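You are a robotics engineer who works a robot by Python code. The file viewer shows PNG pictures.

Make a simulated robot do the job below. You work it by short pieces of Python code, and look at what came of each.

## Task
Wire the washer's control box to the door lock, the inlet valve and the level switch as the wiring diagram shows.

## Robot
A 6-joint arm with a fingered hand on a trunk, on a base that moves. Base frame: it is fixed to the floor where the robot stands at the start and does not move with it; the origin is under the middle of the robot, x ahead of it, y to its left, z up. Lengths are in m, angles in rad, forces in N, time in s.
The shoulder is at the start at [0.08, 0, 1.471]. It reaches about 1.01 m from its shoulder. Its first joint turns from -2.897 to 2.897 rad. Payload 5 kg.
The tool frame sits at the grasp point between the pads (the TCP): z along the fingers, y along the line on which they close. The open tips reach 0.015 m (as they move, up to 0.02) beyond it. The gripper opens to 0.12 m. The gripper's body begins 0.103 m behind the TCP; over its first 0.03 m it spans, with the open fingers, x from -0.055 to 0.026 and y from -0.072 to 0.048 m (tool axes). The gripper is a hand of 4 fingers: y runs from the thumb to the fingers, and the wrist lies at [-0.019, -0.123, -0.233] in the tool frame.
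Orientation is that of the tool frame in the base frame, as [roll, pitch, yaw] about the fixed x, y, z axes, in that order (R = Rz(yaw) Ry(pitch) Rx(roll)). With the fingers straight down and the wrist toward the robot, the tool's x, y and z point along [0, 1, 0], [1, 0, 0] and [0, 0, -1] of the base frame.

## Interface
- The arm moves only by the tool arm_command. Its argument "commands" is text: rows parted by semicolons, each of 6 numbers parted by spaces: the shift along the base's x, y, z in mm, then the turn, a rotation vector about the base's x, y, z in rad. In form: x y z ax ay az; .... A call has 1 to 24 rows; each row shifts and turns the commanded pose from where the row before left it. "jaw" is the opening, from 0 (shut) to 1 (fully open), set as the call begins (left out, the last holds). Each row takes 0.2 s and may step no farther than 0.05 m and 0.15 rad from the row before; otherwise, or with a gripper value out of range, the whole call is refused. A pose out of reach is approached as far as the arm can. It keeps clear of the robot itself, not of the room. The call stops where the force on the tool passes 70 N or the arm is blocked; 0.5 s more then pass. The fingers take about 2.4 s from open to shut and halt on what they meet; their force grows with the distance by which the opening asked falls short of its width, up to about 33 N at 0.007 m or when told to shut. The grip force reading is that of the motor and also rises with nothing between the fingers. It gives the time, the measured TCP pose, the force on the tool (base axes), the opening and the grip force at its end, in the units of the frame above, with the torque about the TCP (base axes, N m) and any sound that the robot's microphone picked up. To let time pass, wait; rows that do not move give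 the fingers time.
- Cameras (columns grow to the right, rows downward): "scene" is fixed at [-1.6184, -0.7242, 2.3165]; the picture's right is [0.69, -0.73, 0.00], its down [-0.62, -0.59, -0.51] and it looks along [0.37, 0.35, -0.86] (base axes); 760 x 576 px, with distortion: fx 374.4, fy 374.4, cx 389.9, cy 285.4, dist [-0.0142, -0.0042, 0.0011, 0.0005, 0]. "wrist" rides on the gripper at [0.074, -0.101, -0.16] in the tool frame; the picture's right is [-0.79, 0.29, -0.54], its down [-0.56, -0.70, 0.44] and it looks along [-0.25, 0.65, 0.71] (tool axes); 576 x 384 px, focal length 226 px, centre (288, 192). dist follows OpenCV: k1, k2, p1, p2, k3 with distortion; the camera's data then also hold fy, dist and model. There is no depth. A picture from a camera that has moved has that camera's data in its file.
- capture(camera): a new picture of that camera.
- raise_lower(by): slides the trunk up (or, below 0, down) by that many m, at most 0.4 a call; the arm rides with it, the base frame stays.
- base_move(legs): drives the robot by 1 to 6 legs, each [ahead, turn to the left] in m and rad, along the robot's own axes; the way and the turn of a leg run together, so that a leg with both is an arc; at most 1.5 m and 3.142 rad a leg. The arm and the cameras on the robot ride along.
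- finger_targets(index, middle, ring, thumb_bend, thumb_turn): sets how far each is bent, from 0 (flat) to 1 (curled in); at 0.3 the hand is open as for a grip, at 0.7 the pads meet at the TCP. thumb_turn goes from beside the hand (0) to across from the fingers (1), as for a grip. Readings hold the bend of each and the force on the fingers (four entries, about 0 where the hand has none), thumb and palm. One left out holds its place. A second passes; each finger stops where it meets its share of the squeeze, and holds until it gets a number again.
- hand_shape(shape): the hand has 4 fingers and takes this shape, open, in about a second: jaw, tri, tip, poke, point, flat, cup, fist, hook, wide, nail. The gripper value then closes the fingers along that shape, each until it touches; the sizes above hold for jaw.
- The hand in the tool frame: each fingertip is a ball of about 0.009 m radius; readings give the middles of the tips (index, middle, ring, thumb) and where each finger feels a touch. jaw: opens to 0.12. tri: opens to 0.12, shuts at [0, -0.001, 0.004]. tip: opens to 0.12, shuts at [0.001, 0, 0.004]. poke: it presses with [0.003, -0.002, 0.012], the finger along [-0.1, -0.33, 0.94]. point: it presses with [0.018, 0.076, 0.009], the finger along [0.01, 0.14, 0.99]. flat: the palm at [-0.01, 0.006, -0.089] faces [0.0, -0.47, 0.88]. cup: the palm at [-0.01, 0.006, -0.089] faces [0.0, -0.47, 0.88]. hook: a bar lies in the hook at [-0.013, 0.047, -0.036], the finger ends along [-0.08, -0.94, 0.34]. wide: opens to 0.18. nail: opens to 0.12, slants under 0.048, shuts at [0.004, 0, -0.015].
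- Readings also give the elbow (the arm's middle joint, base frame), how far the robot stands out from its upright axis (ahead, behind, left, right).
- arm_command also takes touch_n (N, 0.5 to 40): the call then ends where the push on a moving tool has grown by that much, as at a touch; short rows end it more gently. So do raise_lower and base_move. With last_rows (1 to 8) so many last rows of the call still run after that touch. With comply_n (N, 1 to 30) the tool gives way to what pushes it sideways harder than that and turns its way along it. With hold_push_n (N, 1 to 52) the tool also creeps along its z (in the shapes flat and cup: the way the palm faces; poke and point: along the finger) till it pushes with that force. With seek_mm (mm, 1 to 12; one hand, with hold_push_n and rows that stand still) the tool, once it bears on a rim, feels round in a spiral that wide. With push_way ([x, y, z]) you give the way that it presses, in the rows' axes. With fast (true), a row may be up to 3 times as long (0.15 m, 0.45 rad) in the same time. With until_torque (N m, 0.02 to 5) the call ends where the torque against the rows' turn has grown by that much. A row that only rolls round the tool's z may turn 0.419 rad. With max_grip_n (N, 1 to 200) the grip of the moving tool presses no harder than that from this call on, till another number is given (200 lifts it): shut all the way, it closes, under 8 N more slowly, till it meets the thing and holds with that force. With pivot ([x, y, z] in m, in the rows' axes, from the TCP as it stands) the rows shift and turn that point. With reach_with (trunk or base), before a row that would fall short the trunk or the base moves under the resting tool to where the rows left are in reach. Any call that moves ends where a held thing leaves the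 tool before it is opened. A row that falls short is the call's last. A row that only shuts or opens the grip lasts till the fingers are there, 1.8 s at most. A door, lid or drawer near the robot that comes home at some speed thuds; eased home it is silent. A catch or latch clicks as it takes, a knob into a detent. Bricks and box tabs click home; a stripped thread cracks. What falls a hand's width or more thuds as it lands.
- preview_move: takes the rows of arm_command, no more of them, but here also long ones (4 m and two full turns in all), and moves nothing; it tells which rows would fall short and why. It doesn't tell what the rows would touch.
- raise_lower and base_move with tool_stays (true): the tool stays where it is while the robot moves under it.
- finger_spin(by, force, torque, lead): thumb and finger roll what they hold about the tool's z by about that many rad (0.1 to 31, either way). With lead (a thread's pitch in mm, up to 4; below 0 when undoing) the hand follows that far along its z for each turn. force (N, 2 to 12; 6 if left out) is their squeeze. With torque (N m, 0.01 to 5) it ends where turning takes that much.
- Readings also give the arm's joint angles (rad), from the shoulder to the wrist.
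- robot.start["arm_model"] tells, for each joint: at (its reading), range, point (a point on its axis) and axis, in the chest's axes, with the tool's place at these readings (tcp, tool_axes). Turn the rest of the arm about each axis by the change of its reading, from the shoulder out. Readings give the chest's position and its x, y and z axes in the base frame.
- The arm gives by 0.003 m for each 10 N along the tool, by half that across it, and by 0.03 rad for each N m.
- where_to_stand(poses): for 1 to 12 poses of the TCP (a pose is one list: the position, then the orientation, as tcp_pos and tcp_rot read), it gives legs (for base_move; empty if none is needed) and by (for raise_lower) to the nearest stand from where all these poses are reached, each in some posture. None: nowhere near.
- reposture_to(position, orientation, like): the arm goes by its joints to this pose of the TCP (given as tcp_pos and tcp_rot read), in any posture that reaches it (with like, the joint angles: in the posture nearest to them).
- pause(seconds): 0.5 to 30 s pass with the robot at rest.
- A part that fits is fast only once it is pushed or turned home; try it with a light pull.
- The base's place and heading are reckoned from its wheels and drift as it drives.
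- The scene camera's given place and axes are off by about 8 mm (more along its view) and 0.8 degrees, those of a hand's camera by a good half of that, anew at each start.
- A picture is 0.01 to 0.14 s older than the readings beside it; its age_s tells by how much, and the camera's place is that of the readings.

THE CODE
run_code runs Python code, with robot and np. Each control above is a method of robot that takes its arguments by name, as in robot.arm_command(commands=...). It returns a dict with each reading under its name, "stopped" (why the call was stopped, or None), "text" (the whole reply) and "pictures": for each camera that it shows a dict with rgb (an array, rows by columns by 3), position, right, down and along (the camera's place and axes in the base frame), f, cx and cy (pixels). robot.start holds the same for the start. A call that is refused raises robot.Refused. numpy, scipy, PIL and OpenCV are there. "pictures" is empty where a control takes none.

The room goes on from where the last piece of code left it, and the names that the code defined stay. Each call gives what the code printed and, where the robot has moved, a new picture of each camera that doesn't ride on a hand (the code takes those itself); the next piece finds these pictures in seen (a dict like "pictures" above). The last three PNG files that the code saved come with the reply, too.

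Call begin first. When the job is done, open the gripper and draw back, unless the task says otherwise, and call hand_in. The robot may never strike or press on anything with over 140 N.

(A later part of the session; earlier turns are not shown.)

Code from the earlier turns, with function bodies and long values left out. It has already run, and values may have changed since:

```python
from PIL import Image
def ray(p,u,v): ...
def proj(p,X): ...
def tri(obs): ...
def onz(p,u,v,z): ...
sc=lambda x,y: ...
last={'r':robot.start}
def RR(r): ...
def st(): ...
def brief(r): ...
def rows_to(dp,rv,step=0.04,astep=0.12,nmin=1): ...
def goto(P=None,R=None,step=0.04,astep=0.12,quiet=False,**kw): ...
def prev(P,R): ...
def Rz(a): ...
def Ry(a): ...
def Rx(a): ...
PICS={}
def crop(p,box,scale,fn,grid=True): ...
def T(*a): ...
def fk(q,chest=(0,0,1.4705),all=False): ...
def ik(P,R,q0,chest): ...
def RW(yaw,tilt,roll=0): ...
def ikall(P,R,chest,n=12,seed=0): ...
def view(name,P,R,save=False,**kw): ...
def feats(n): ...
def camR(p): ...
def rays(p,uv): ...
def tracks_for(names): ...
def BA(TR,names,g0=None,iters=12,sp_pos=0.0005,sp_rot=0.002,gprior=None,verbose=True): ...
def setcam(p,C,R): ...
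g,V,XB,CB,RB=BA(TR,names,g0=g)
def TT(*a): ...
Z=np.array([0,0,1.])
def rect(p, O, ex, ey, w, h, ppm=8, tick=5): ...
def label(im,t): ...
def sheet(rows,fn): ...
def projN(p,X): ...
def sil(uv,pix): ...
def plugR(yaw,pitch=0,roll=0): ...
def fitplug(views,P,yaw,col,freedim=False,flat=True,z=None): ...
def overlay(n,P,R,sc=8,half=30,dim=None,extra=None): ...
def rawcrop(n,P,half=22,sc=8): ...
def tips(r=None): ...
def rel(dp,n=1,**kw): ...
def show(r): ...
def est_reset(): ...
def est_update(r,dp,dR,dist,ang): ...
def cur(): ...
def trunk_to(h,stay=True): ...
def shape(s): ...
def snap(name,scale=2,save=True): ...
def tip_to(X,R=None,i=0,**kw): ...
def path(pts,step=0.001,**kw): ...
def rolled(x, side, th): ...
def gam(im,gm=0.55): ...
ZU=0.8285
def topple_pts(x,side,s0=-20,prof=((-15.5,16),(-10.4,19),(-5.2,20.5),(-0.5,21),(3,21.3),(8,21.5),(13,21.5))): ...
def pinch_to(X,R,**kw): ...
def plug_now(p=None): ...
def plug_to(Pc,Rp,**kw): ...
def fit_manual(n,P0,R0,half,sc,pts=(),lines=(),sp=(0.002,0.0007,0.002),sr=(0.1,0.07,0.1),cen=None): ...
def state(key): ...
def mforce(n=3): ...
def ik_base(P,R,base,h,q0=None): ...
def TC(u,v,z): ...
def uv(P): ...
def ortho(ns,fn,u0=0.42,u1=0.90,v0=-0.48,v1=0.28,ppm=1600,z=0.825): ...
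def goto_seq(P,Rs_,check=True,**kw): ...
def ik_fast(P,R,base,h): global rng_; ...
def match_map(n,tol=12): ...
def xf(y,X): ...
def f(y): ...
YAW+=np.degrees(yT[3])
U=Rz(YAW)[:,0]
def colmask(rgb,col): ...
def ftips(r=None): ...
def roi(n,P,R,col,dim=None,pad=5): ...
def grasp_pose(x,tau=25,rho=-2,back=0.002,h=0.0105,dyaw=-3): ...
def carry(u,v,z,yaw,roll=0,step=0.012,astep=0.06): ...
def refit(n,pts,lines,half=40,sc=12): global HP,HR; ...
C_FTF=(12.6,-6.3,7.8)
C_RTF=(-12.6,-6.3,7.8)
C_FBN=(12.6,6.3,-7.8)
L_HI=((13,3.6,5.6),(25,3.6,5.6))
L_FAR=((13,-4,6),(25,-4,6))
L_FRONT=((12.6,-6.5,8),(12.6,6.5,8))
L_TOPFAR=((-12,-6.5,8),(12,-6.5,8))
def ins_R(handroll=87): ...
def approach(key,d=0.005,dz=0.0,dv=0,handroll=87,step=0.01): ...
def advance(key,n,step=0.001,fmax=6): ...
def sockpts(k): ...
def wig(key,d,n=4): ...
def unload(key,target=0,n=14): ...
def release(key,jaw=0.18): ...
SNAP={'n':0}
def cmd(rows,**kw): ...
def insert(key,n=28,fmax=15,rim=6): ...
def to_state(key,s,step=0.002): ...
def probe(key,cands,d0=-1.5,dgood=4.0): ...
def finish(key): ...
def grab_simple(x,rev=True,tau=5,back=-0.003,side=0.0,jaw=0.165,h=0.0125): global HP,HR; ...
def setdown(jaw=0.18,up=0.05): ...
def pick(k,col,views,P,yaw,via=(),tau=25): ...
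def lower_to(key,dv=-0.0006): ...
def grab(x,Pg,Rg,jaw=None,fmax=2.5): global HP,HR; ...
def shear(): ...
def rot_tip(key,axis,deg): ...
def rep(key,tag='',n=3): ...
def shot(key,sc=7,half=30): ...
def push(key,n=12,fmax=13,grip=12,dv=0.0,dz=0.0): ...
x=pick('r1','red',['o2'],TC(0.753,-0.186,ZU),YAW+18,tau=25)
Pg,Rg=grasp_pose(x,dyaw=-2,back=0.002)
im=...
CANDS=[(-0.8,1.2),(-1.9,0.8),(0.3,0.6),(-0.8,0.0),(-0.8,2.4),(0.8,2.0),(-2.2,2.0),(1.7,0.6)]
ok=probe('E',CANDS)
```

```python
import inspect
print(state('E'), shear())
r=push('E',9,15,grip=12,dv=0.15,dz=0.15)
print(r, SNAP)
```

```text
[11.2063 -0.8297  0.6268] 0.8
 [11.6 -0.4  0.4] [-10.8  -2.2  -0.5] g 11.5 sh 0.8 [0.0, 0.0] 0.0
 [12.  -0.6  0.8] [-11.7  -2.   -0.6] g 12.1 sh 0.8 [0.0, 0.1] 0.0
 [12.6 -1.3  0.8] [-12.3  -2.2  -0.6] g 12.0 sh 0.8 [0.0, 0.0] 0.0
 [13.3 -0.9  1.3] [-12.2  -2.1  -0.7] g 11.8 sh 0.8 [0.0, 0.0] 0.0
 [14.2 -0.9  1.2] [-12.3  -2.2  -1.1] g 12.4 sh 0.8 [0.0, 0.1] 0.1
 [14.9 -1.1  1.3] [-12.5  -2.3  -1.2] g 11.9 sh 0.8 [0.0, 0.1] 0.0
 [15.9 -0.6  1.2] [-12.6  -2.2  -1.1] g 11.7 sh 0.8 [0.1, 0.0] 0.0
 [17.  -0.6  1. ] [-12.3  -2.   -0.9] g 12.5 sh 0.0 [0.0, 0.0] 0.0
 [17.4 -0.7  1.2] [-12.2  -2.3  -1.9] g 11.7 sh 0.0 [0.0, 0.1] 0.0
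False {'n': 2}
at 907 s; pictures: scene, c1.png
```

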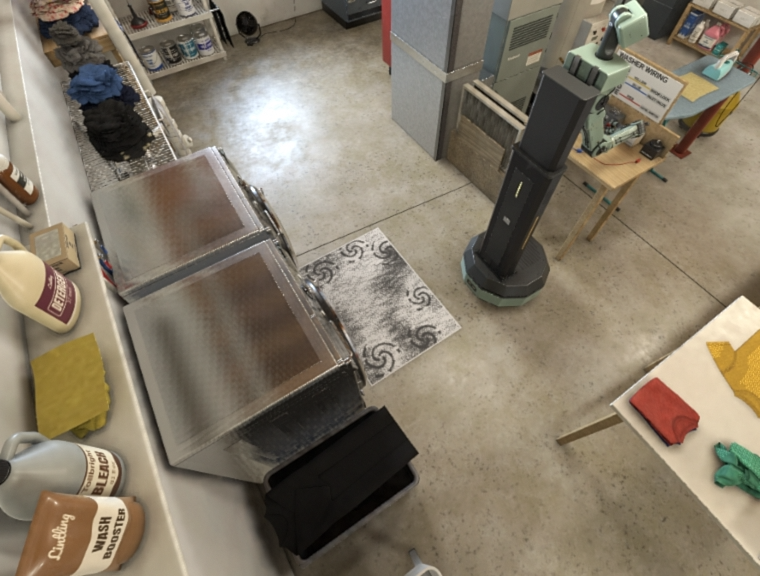

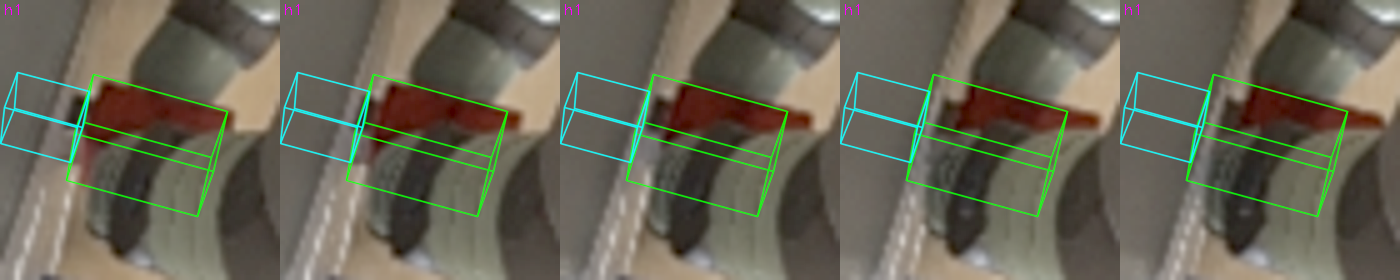

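```python
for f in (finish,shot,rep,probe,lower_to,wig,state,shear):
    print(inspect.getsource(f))
v=snap('e1')
from PIL import Image
im=V['e1']['rgb'] if 'V' in globals() and 'e1' in V else None
print(type(v), im is None)
```

```text
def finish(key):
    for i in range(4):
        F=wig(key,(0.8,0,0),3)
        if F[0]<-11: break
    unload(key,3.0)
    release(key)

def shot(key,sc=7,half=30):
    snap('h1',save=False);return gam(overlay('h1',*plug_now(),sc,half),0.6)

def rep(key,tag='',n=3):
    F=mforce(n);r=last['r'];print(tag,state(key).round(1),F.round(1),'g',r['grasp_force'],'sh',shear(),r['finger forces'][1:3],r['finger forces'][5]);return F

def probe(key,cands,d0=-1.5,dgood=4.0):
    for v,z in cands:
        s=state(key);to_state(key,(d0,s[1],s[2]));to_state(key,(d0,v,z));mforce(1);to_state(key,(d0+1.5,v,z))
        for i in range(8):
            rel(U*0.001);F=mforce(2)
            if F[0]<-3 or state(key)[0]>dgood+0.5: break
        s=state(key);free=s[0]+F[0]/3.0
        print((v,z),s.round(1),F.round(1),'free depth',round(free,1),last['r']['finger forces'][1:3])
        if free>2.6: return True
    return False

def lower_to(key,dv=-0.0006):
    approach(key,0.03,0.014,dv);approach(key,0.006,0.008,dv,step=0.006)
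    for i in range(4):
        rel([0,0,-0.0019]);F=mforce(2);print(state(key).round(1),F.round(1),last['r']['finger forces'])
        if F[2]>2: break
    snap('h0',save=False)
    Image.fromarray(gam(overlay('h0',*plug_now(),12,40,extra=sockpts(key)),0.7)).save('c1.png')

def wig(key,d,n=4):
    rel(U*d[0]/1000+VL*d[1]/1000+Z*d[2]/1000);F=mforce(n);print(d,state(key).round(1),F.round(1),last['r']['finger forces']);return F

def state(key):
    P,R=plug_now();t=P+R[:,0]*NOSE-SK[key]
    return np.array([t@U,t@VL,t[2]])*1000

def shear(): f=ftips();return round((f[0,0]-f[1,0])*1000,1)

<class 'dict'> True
at 907 s; pictures: e1.png
```

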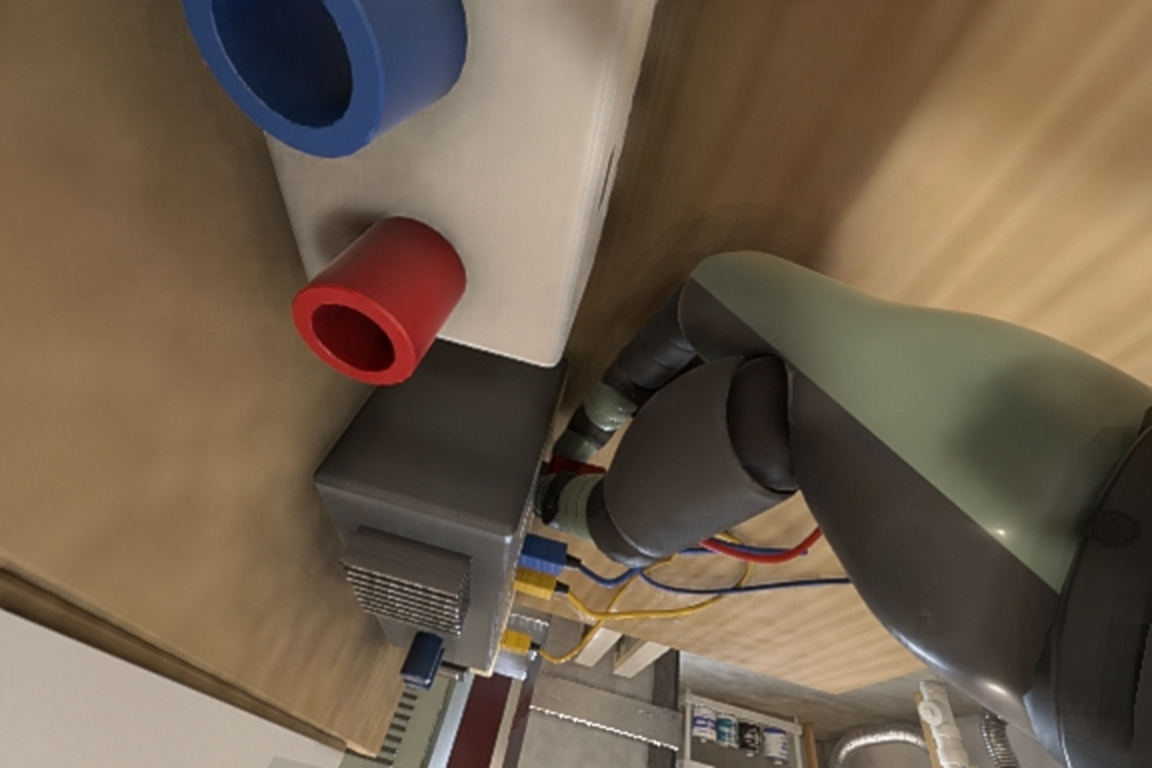

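```python
print(last['r'].get('opening'), {k:v for k,v in last['r'].items() if k not in('pictures','text')})
Image.fromarray(gam(overlay('e1',*plug_now(),14,36,extra=sockpts('E')),0.6)).save('c1.png')
```

```text
None {'stopped': None, 'time': 906.5, 'tcp_pos': [0.7661, -0.2953, 0.8691], 'tcp_rot': [-1.651, 0.05, -0.674], 'force': [-11.9, 0.8, -1.2], 'mean force': [-12.4, 0.56, -1.93], 'ft_torque': [-0.03, -0.03, 0.02], 'finger_gap': 0.0082, 'grasp_force': 11.7, 'shape': 'tip', 'bend': [0.68, 1.0, 1.0, 0.67, 1.0], 'finger forces': [12.1, 0.0, 0.1, 0.0, 10.1, 0.0], 'fingertips': [[0.002, 0.0109, 0.0045], [-0.0111, -0.0028, -0.0687], [-0.0321, -0.0051, -0.0779], [0.002, -0.0128, 0.0025]], 'touch': [[0.0018, 0.0055, 0.0035], None, None, [0.0026, -0.0086, 0.0035]], 'joint angles': [0.051, 0.48, 0.0, 1.154, 0.806, -1.368, 1.911], 'elbow': [0.2932, -0.3618, 1.0282], "joints allow a turn about the tool's z of": [0.698, -1.222], 'trunk travel left (down, up)': [-0.65, 0.19], 'robot x, y, heading': [-0.0012, -0.2762, -0.246], 'stands out': [0.766, 0.296, 0.338, 0.338], 'chest position': [0.0011, -0.2764, 1.3704], 'chest axes': [[0.9698, -0.244, 0.0011], [0.244, 0.9698, 0.0002], [-0.0012, 0.0001, 1.0]]}
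at 907 s; pictures: c1.png
```

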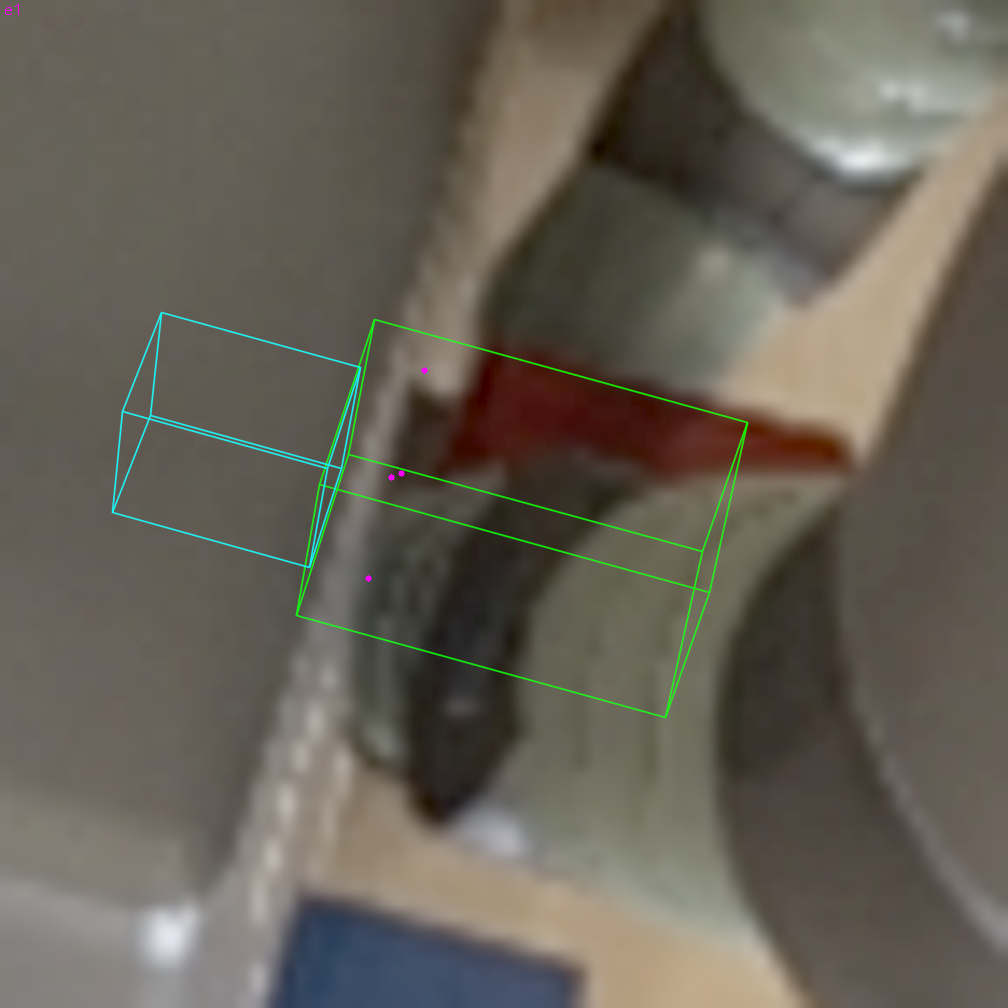

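```python
unload('E',-0.3,8)
s0=state('E')
r=cmd(['0 0 0 0 0 0']*4,jaw=0.15);print('open',mforce().round(1),last['r']['finger forces'],last['r']['finger_gap'])
snap('e2',save=False)
r=rel(-U*0.008,4);print(mforce(2).round(1),last['r']['finger forces'])
snap('e3',save=False)
r=cmd(['0 0 0 0 0 0']*4,jaw=0,max_grip_n=15);rep('E')
snap('e4',save=False)
sheet([[gam(overlay(n,*plug_now(PICS[n]),7,32),0.6) for n in('e2','e3','e4')]],'c1.png')
```

```text
[17.2 -0.7  1.2] [-12.1  -2.3  -1.8] 12.2
[18.7  0.1  0.1] [-10.5  -1.9   0.1] 12.2
[18.1 -0.1  0.3] [-6.9 -0.3 -1.3] 12.0
[17.4 -0.1  0.1] [-4.8 -0.1 -1.1] 11.7
[16.3 -0.3  0.3] [-2.4  0.1 -0.6] 12.0
[16.  -0.4  0.6] [-1.1 -0.2 -2.8] 11.9
[15.4 -0.4  0.2] [ 1.8  0.3 -0.1] 7.9
[16.1 -0.4  0.4] [-0.1  0.3 -0.4] 5.1
open [-0.2  0.   0. ] [0.1, 0.1, 0.0, 0.0, 0.0, 0.0] 0.0197
[ 0.1 -0.1  0.3] [0.0, 0.1, 0.1, 0.1, 0.2, 0.1]
 [ 8.7 -0.1 -0.3] [-0.3  0.5  0.6] g 14.8 sh 2.1 [0.0, 0.0] 0.0
at 923 s; pictures: scene, c1.png
```

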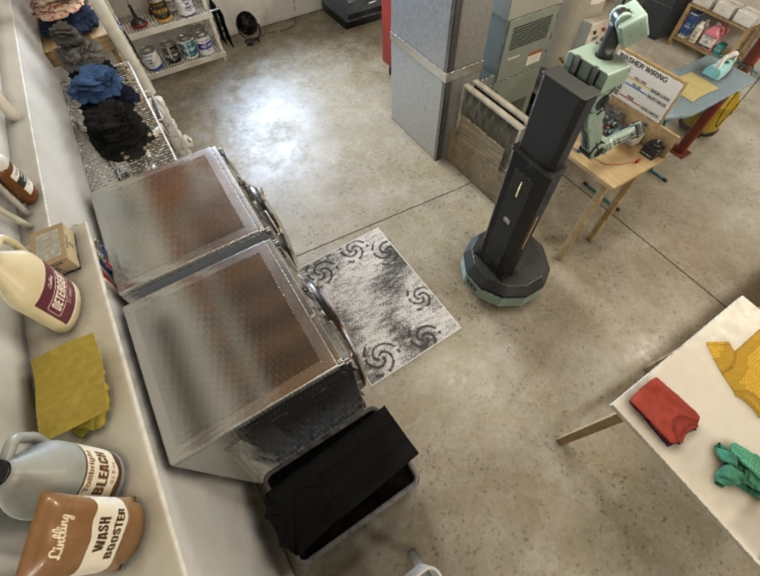

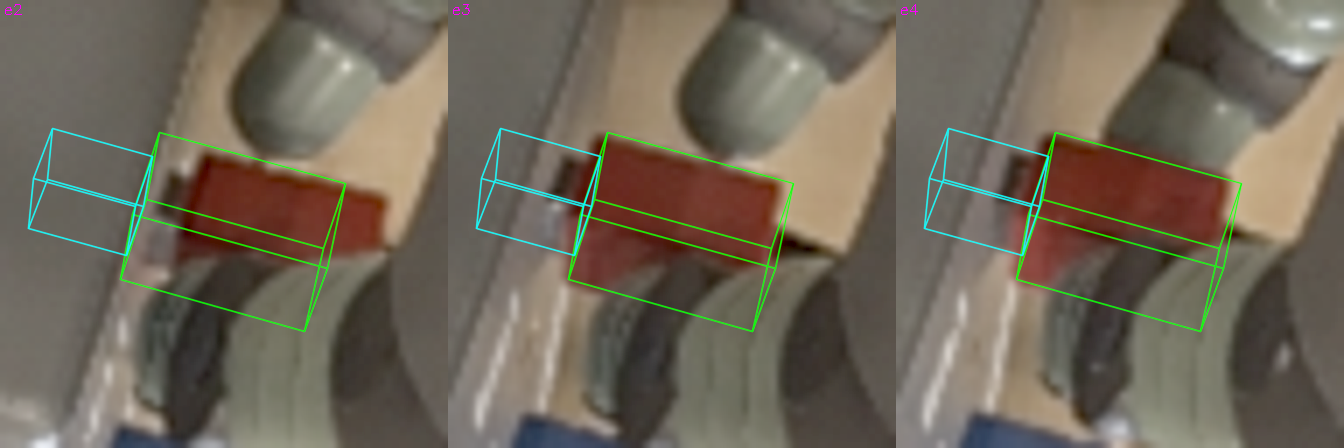

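```python
r=push('E',9,17,grip=16,dv=0.0,dz=0.0);print(r)
```

```text
[ 9.5 -0.2 -0.5] [-1.7  0.8  0.7] g 15.9 sh 3.0 [0.0, 0.1] 0.1
 [10.   0.  -0.1] [-3.8  0.2  0.1] g 15.6 sh 3.8 [0.1, 0.1] 0.0
 [10.4  0.1 -0.2] [-6.6  1.3  0.6] g 16.1 sh 3.3 [0.0, 0.0] 0.1
 [10.8  0.2 -0.4] [-6.7 -0.4  0. ] g 16.2 sh 3.3 [0.1, 0.1] 0.1
 [11.4  0.1 -0.4] [-9.  -0.2 -0.2] g 16.3 sh 3.3 [0.0, 0.0] 0.0
 [11.7  0.  -0.4] [-9.1  0.1  0. ] g 16.4 sh 3.3 [0.0, 0.0] 0.1
 [12.1  0.  -0.5] [-11.9  -0.4   0.7] g 15.9 sh 3.3 [0.0, 0.0] 0.0
 [12.2  0.  -0.4] [-12.4  -0.5  -0. ] g 16.2 sh 3.3 [0.0, 0.1] 0.0
 [12.3  0.1 -0.5] [-14.3   0.4   0.1] g 15.7 sh 3.3 [0.0, 0.1] 0.0
False
at 933 s; pictures: scene, c1.png
```

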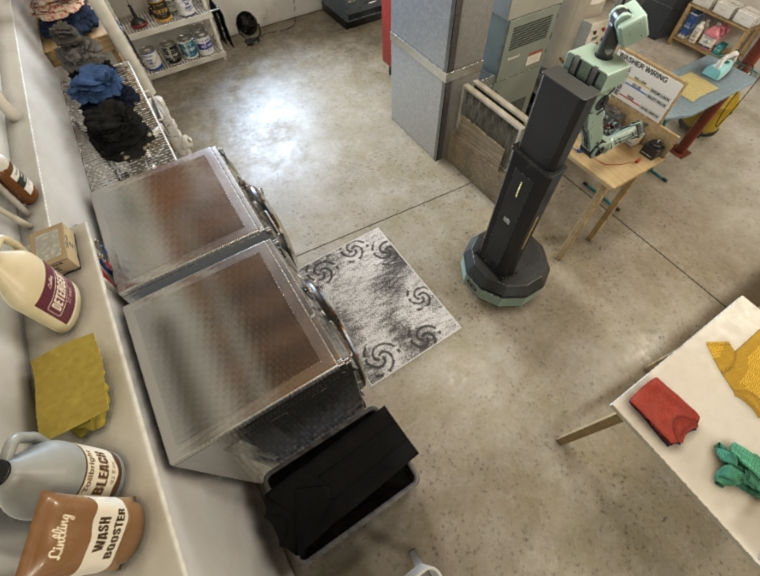

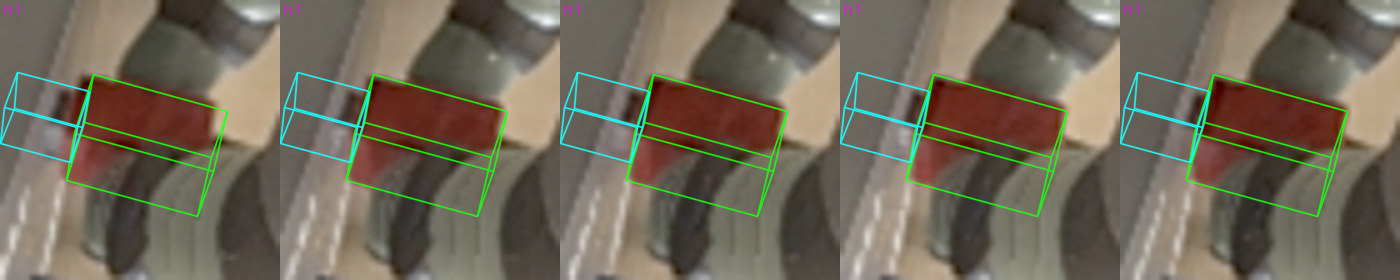

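```python
r=push('E',6,19,grip=17,dv=-0.05,dz=0.1);print(r)
```

```text
>> heard: snap
 [12.8  0.3 -0.2] [-15.1   0.4   1.2] g 17.0 sh 1.5 [0.0, 0.0] 0.1
snapped
True
at 935 s; pictures: scene, c1.png
```

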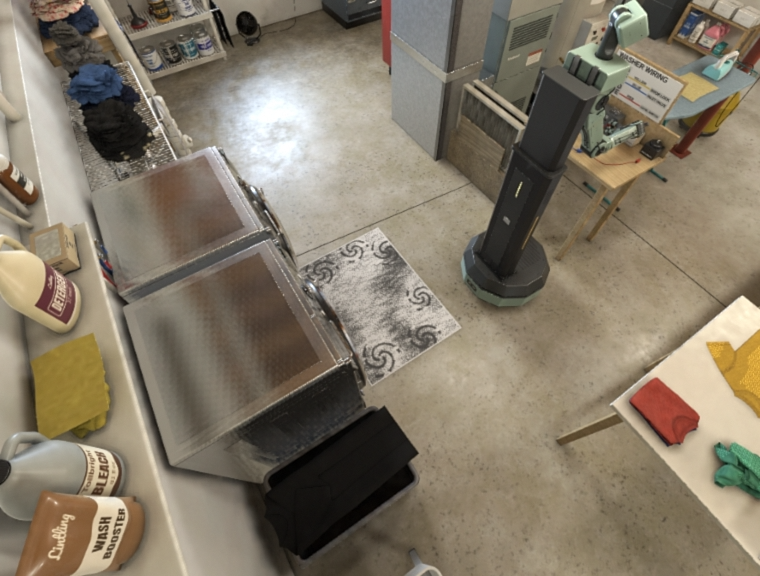

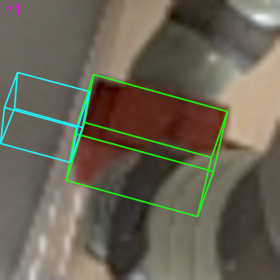

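```python
finish('E')
Image.fromarray(gam(rawcrop('rel',200,170,140,7) if False else PICS['rel']['rgb'],0.7)).resize((1152,768),Image.BICUBIC).save('c1.png')
```

```text
(0.8, 0, 0) [13.7  0.4  0.4] [-13.9   0.3   1.5] [15.2, 0.1, 0.1, 0.0, 16.7, 0.0]
[13.8  0.4  0.6] [-14.3   0.8   1.4] 16.8
[13.2  0.6  0.8] [-10.4   0.7   0.6] 17.2
[12.7  0.8  0.8] [-7.3  1.1 -1.2] 16.9
[11.9  0.8  0.2] [-7.2  1.  -0. ] 16.7
[11.3  0.9 -0. ] [-5.1 -0.3 -0. ] 16.6
[12.8  0.2  0. ] [ 0.1 -0.2  0.5] 17.1
[11.7  0.3 -0.1] [2.  0.8 0.5] 16.8
[11.3  0.5 -0. ] [ 0.3  0.4 -0.8] 17.4
[10.2  1.3 -0.1] [ 2.1  0.8 -0.1] 16.8
[10.   1.9 -0.1] [3.2 0.8 0.1] 16.8
[10.1  2.  -0. ] [3.4 1.  0.2] 16.9
[11.1  2.4 -0.1] [ 0.8  0.3 -0. ] 16.9
[11.1  2.5 -0.1] [0.7 0.3 0. ] 17.2
[11.3  2.6 -0.2] [-2.8 -0.   0.7] 17.3
[10.4  2.6  0. ] [-0.5  0.3 -0. ] 17.0
open [0.2 0.4 0.2] [0.0, 0.0, 0.0, 0.1, 0.1, 0.0] 0.0227
[0.  0.1 0.5] [0.0, 0.0, 0.0, 0.0, 0.0, 0.0]
[ 0.1  0.  -0.2] [0.1, 0.0, 0.1, 0.0, 0.1, 0.0]
[-0.3 -0.1  0.2] [0.0, 0.1, 0.1, 0.0, 0.1, 0.1]
[-0.   0.4 -0.1] [0.0, 0.0, 0.0, 0.0, 0.0, 0.0]
at 963 s; pictures: scene, c1.png
```

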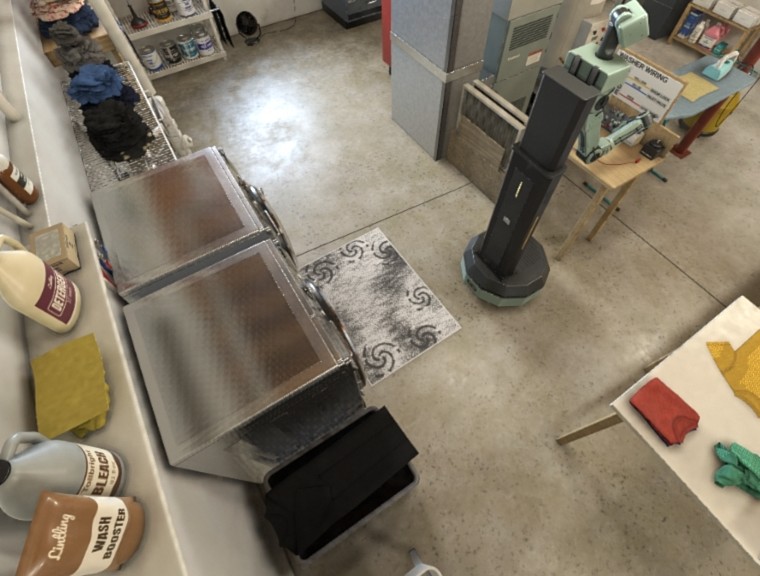

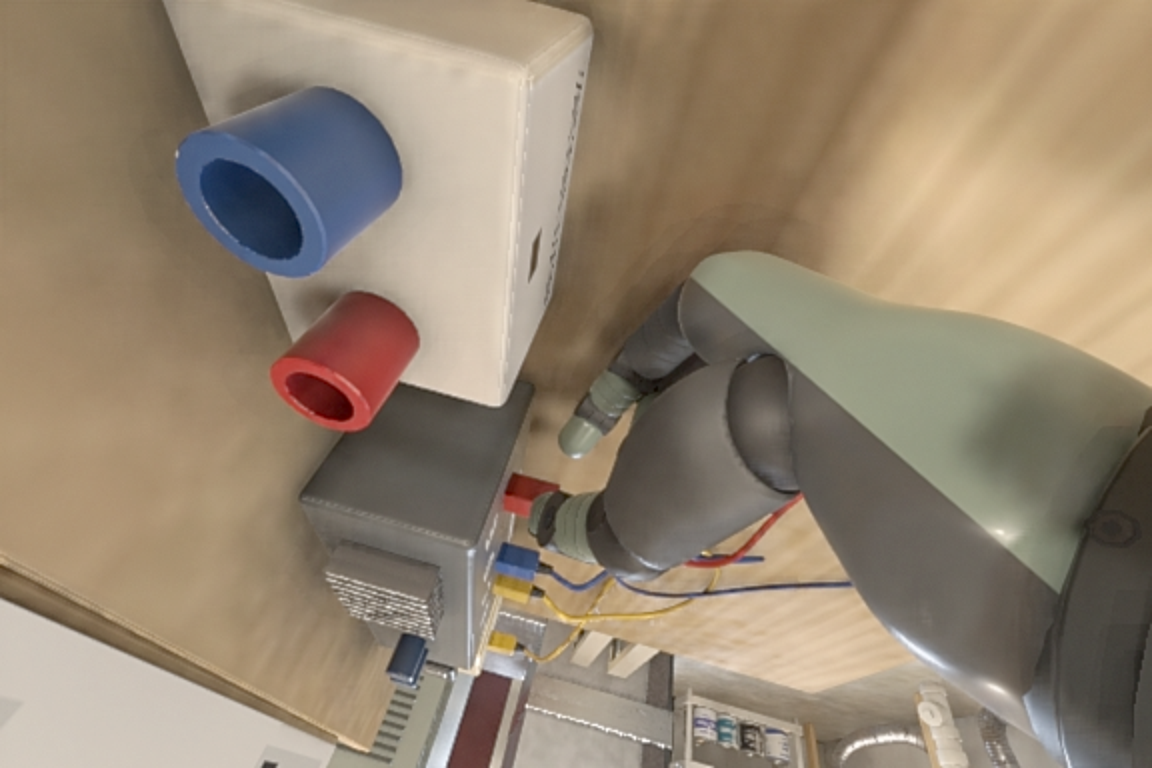

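```python
goto_seq(TC(0.68,-0.18,0.98),[RW(15,20,45),RW(65,5,0)]);st();snap('o1',save=False)
trunk_to(1.45)
view('o2',TC(0.58,-0.2,0.97),RW(55,8))
view('o3',TC(0.62,-0.34,0.98),RW(40,8))
ortho(['o1','o2','o3'],'c1.png')
Image.fromarray(PICS['o2']['rgb']).resize((1152,768),Image.BICUBIC).save('c2.png')
Image.fromarray(PICS['o1']['rgb']).resize((1152,768),Image.BICUBIC).save('c3.png')
```

```text
t 968.0 pos [ 0.6207 -0.3322  0.9807] rot [ 3.14  -0.089  1.131] F [0.7, 0.0, -0.4] gap 0.0227 g 0.3 stop None
   q [-0.2   0.28  0.    2.1  -0.17 -1.74  0.34] elbow [0.2273, -0.3056, 0.9923]
chest [0.0022, -0.2759, 1.4484] None
o2 [ 0.5201 -0.3287  0.9719] [-0.23 -0.07  0.    2.25 -0.25 -1.56  0.56] 1.4483
o3 [ 0.527  -0.4719  0.9805] [ 0.1   0.02  0.    2.17 -0.21 -1.56  0.51] 1.449
at 974 s; pictures: scene, c1.png, c2.png, c3.png
```

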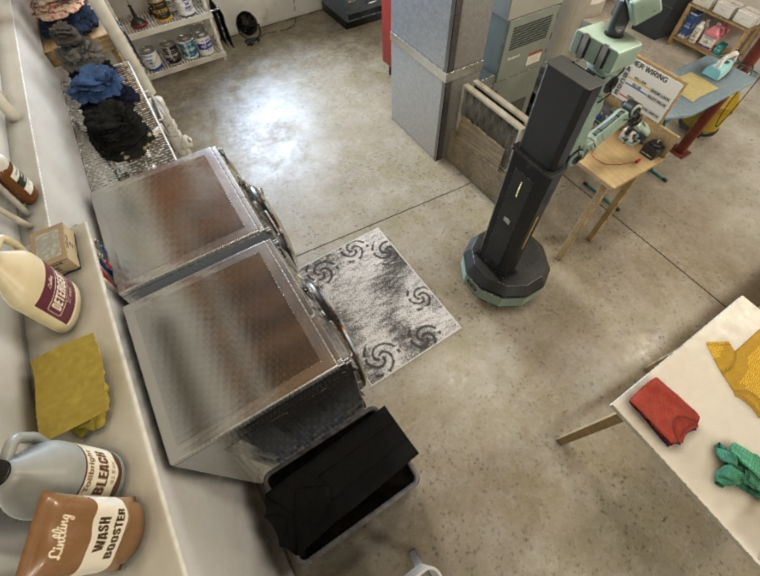

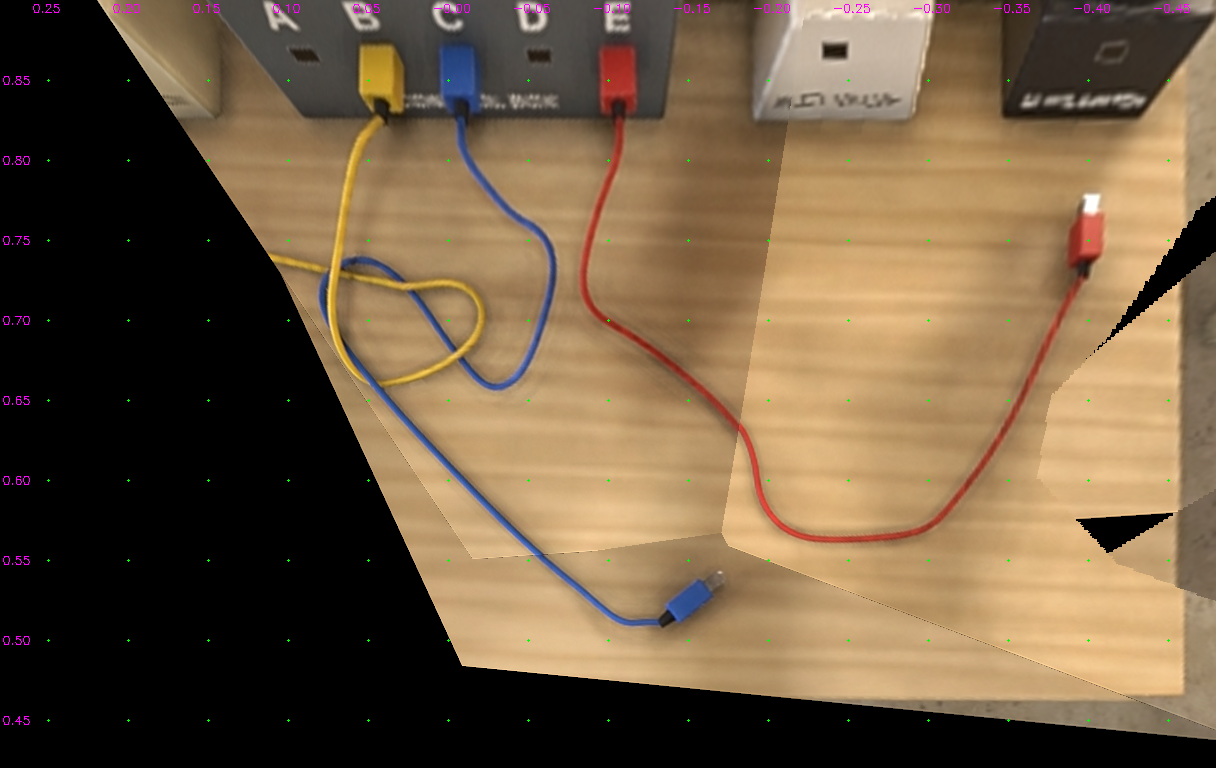

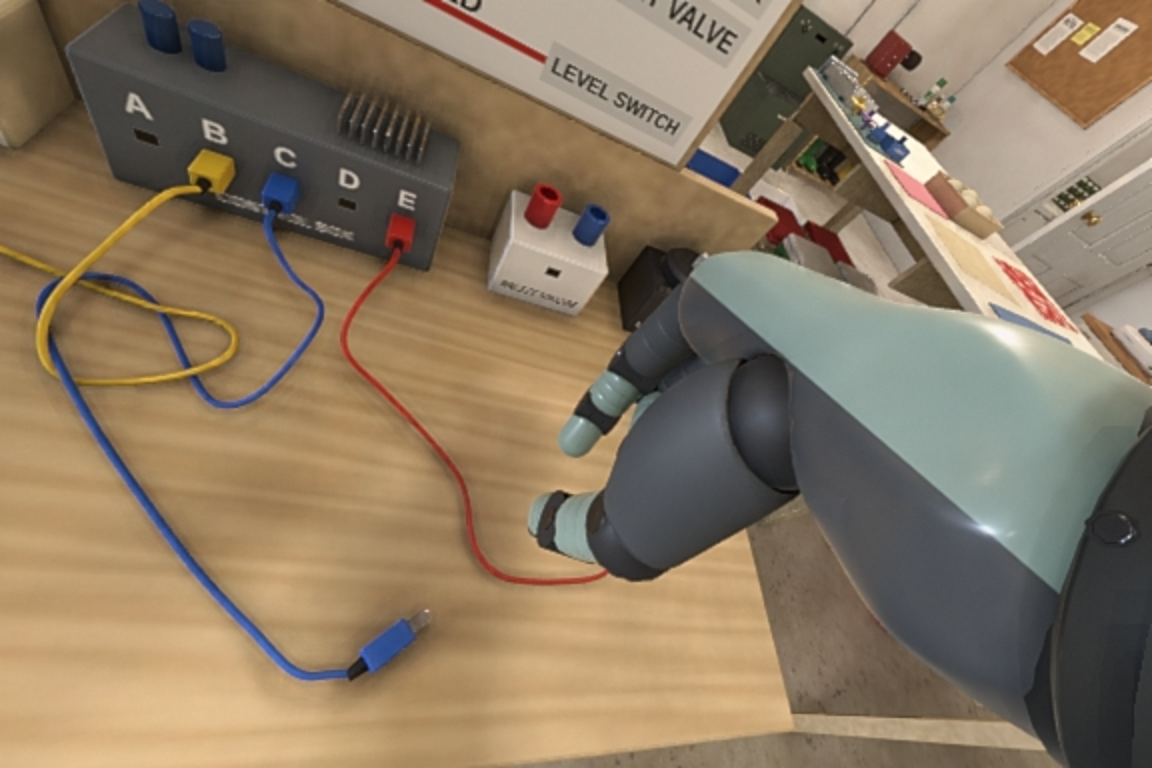

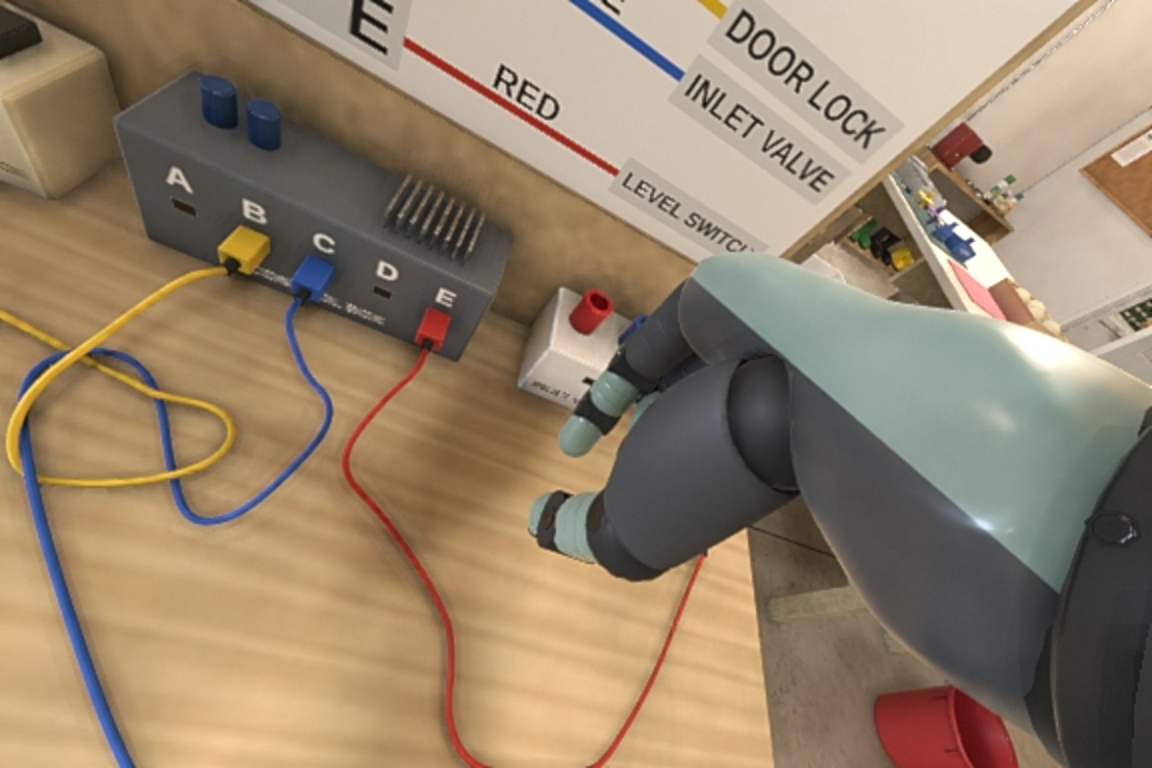

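```python
x,c=fitplug(['o2'],TC(0.527,-0.15,ZU),YAW-55,'blue' if False else PLCOL['b'] if 'PLCOL' in globals() else 'b',z=ZU) if False else (None,None)
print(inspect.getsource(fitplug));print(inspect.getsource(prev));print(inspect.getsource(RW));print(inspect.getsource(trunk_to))
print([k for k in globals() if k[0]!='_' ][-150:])
```

```text
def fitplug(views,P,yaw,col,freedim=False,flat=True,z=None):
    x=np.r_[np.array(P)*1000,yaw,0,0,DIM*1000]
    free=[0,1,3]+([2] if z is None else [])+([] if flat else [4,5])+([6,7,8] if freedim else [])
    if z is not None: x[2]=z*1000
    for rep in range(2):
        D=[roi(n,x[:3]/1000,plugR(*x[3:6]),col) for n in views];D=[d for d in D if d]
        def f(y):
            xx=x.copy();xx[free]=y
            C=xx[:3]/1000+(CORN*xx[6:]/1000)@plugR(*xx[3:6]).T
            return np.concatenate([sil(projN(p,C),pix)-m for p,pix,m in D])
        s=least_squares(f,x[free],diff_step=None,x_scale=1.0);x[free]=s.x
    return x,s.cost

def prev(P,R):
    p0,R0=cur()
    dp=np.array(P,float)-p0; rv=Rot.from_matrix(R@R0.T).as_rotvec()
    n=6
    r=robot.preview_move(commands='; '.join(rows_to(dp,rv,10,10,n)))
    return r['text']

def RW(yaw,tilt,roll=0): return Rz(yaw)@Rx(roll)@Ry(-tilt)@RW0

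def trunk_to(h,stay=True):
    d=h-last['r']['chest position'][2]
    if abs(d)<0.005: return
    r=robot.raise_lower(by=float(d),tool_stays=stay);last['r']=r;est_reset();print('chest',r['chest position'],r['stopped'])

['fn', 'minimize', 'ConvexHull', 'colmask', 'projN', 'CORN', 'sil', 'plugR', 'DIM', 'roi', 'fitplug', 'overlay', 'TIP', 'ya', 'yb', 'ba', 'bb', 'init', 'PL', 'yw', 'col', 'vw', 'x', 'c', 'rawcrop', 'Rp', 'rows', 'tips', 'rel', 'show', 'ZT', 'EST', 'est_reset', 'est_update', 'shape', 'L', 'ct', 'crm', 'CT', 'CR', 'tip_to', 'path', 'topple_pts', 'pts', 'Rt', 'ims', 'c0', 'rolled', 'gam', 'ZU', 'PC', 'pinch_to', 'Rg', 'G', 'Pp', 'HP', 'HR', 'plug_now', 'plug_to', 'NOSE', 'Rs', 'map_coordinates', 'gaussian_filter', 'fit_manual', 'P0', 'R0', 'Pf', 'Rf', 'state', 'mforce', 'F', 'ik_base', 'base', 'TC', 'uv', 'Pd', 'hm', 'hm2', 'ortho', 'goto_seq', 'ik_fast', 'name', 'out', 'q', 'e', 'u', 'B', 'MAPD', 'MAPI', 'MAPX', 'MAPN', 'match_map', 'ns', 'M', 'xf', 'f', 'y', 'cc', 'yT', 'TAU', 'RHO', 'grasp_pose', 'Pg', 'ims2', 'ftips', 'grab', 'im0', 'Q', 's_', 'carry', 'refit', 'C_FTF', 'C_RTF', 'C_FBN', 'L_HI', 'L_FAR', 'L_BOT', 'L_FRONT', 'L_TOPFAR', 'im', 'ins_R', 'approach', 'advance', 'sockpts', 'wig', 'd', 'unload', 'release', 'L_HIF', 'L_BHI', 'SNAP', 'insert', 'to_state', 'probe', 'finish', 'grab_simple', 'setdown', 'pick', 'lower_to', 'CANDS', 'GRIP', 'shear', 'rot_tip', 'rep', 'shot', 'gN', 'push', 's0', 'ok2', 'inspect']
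at 974 s; pictures: none, as the robot has not moved
```

```python
x,c=fitplug(['o2'],TC(0.527,-0.15,ZU),YAW-55,'blue',z=ZU);print(x[:4],c,uv(x[:3]/1000))
Pg,Rg=grasp_pose(x,dyaw=-2,back=0.002)
bs=last['r']['robot x, y, heading']
for h in (1.3,1.35,1.4,1.45,1.5,1.55):
    q,e=ik_fast(Pg,Rg,(bs[0],bs[1],np.degrees(bs[2])),h);print(h,q.round(2),round(e,4))
print(prev(Pg+[0,0,0.03],Rg))
Image.fromarray(overlay('o2',x[:3]/1000,plugR(x[3]),10,36)).save('c1.png')
```

```text
[ 475.842  -265.5366  828.5     -64.7279] 12.590527787242863 [ 0.5239 -0.1498  0.8285]
1.3 [-0.63  0.36  0.    1.62 -0.72 -2.58  2.76] 0.0
1.35 [-0.63  0.33  0.    1.51 -0.6  -2.48  2.91] 0.0
1.4 [-0.63  0.32  0.    1.38 -0.52 -2.36  3.02] 0.0
1.45 [-0.63  0.33  0.    1.22 -0.45 -2.22  3.11] 0.0
1.5 [-0.63  0.36  0.    1.02 -0.41 -2.07 -3.09] 0.0
1.55 [-0.63  0.44  0.    0.73 -0.37 -1.88 -3.  ] 0.0
would fall short: row 4, 5, 6 (row 4: joint 5 at its end (1 is at the shoulder); short by 0.021 m and 0.157 rad; the last pose is in reach with the trunk moved by 0.1 m; with reach_with the robot looks for a place from which the rows are in reach)
fingertips at the last pose, as now bent (base frame): [[0.455, -0.272, 0.86], [0.465, -0.227, 0.909], [0.459, -0.205, 0.908], [0.492, -0.254, 0.86]]
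at 974 s; pictures: scene, c1.png
```

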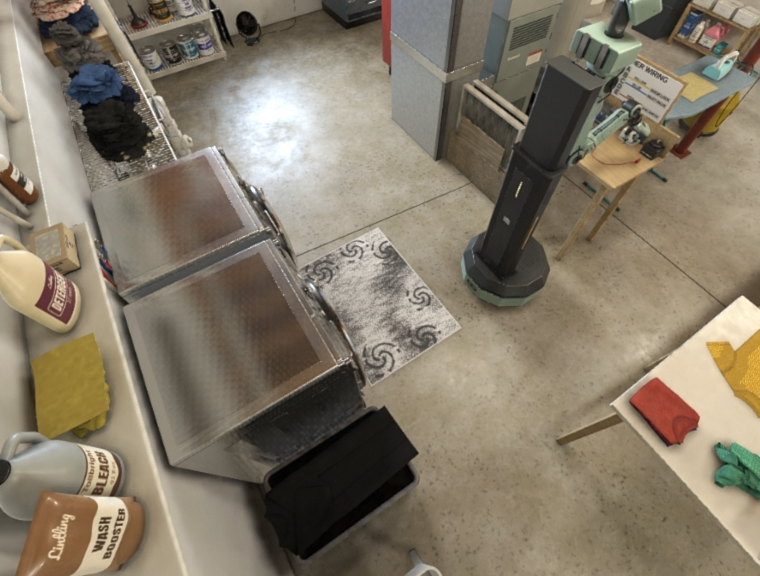

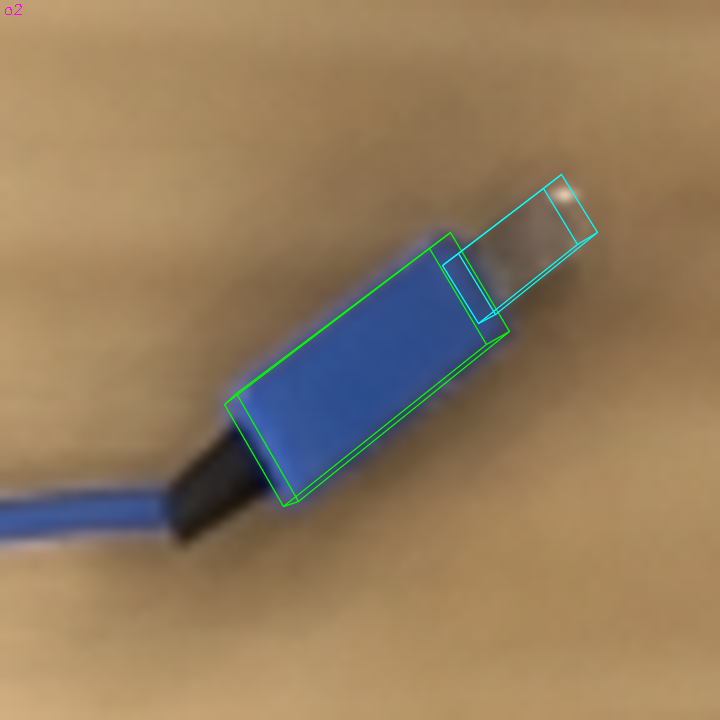

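```python
B3=(bs[0],bs[1],np.degrees(bs[2]))
for u_,v_,yw_ in [(0.524,-0.15,-25),(0.524,-0.15,-10),(0.58,-0.10,-20),(0.58,-0.10,0),(0.60,-0.12,-15)]:
    xx=x.copy();xx[:3]=TC(u_,v_,ZU)*1000;xx[3]=YAW+yw_
    Pg_,Rg_=grasp_pose(xx,dyaw=-2)
    xr=xx.copy();xr[3]+=180;Pr,Rr=grasp_pose(xr,tau=5,rho=0,back=-0.003,h=0.0125)
    for h in (1.45,1.5,1.53):
        print((u_,v_,yw_),h,ik_fast(Pg_,Rg_,B3,h)[0].round(2),ik_fast(Pr,Rr,B3,h)[0].round(2))
xr=x.copy();xr[3]+=180;Pr,Rr=grasp_pose(xr,tau=5,rho=0,back=-0.003,h=0.0125)
for h in (1.4,1.45,1.5): print(ik_fast(Pr,Rr,B3,h))
```

```text
(0.524, -0.15, -25) 1.45 [-0.73  0.15  0.    1.47 -0.68 -2.08  2.7 ] [-0.   -0.05  0.    1.81  0.6  -1.51 -1.03]
(0.524, -0.15, -25) 1.5 [-0.73  0.17  0.    1.3  -0.63 -1.96  2.8 ] [-0.   -0.05  0.    1.66  0.61 -1.39 -1.11]
(0.524, -0.15, -25) 1.53 [-0.73  0.19  0.    1.18 -0.61 -1.88  2.86] [-0.   -0.04  0.    1.57  0.63 -1.32 -1.16]
(0.524, -0.15, -10) 1.45 [-0.77  0.04  0.    1.6  -0.75 -1.95  2.49] [ 0.    0.03  0.    1.72  0.65 -1.66 -1.24]
(0.524, -0.15, -10) 1.5 [-0.77  0.06  0.    1.44 -0.72 -1.84  2.6 ] [ 0.    0.03  0.    1.57  0.65 -1.54 -1.33]
(0.524, -0.15, -10) 1.53 [-0.77  0.08  0.    1.33 -0.71 -1.77  2.66] [ 0.    0.04  0.    1.47  0.65 -1.47 -1.39]
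(0.58, -0.1, -20) 1.45 [-0.75  0.32  0.    1.24 -0.69 -1.99  2.68] [-0.12  0.12  0.    1.62  0.6  -1.47 -1.02]
(0.58, -0.1, -20) 1.5 [-0.75  0.35  0.    1.05 -0.65 -1.86  2.79] [-0.12  0.12  0.    1.47  0.61 -1.35 -1.1 ]
(0.58, -0.1, -20) 1.53 [-0.75  0.38  0.    0.9  -0.63 -1.77  2.86] [-0.12  0.13  0.    1.36  0.63 -1.28 -1.16]
(0.58, -0.1, 0) 1.45 [-0.77  0.16  0.    1.47 -0.78 -1.82  2.38] [-0.11  0.23  0.    1.47  0.65 -1.65 -1.32]
(0.58, -0.1, 0) 1.5 [-0.77  0.17  0.    1.29 -0.76 -1.71  2.49] [-0.11  0.24  0.    1.31  0.65 -1.53 -1.41]
(0.58, -0.1, 0) 1.53 [-0.77  0.2   0.    1.17 -0.75 -1.63  2.56] [-0.11  0.25  0.    1.2   0.66 -1.45 -1.47]
(0.6, -0.12, -15) 1.45 [-0.7   0.28  0.    1.29 -0.73 -1.91  2.56] [-0.06  0.19  0.    1.52  0.63 -1.53 -1.14]
(0.6, -0.12, -15) 1.5 [-0.7   0.31  0.    1.1  -0.7  -1.79  2.67] [-0.06  0.2   0.    1.37  0.64 -1.41 -1.23]
(0.6, -0.12, -15) 1.53 [-0.7   0.34  0.    0.96 -0.69 -1.71  2.74] [-0.06  0.21  0.    1.26  0.65 -1.34 -1.29]
(array([-0.077 , -0.1642,  0.    ,  2.0691,  0.3945, -1.3831, -0.4982]), np.float64(7.680660904832654e-14))
(array([-0.077 , -0.1824,  0.    ,  1.9377,  0.4099, -1.2454, -0.5587]), np.float64(2.839817226019487e-12))
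(array([-0.077 , -0.1822,  0.    ,  1.7912,  0.4348, -1.1119, -0.6235]), np.float64(1.1281002999191164e-11))
at 974 s; pictures: none, as the robot has not moved
```

```python
src=inspect.getsource(grab_simple).replace('max_grip_n=200','max_grip_n=GRIP');exec(src)
cmd(['0 0 0 0 0 0'],jaw=0.18)
goto_seq(Pr+[0,0,0.06],[RW(80,8),Rr])
goto(Pr+[0,0,0.028],Rr,step=0.01,quiet=True);st();snap('ga',save=False)
x2,c=fitplug(['ga'],x[:3]/1000,x[3],'blue',z=ZU);print(x2[:4],c,x[:4])
sheet([[overlay('ga',x2[:3]/1000,plugR(x2[3]),9,40),overlay('ga',x[:3]/1000,plugR(x[3]),9,40)]],'c1.png')
```

```text
t 977.2 pos [ 0.4748 -0.2624  0.8957] rot [ 3.14  -0.087  1.965] F [1.0, 0.7, -0.7] gap 0.0231 g 0.0 stop None
   q [-0.08 -0.17  0.    2.1   0.4  -1.41 -0.49] elbow [0.0502, -0.2901, 1.0417]
[ 476.9598 -261.9888  828.5     -22.2309] 52.933905720415915 [ 475.842  -265.5366  828.5     -64.7279]
at 979 s; pictures: scene, c1.png
```

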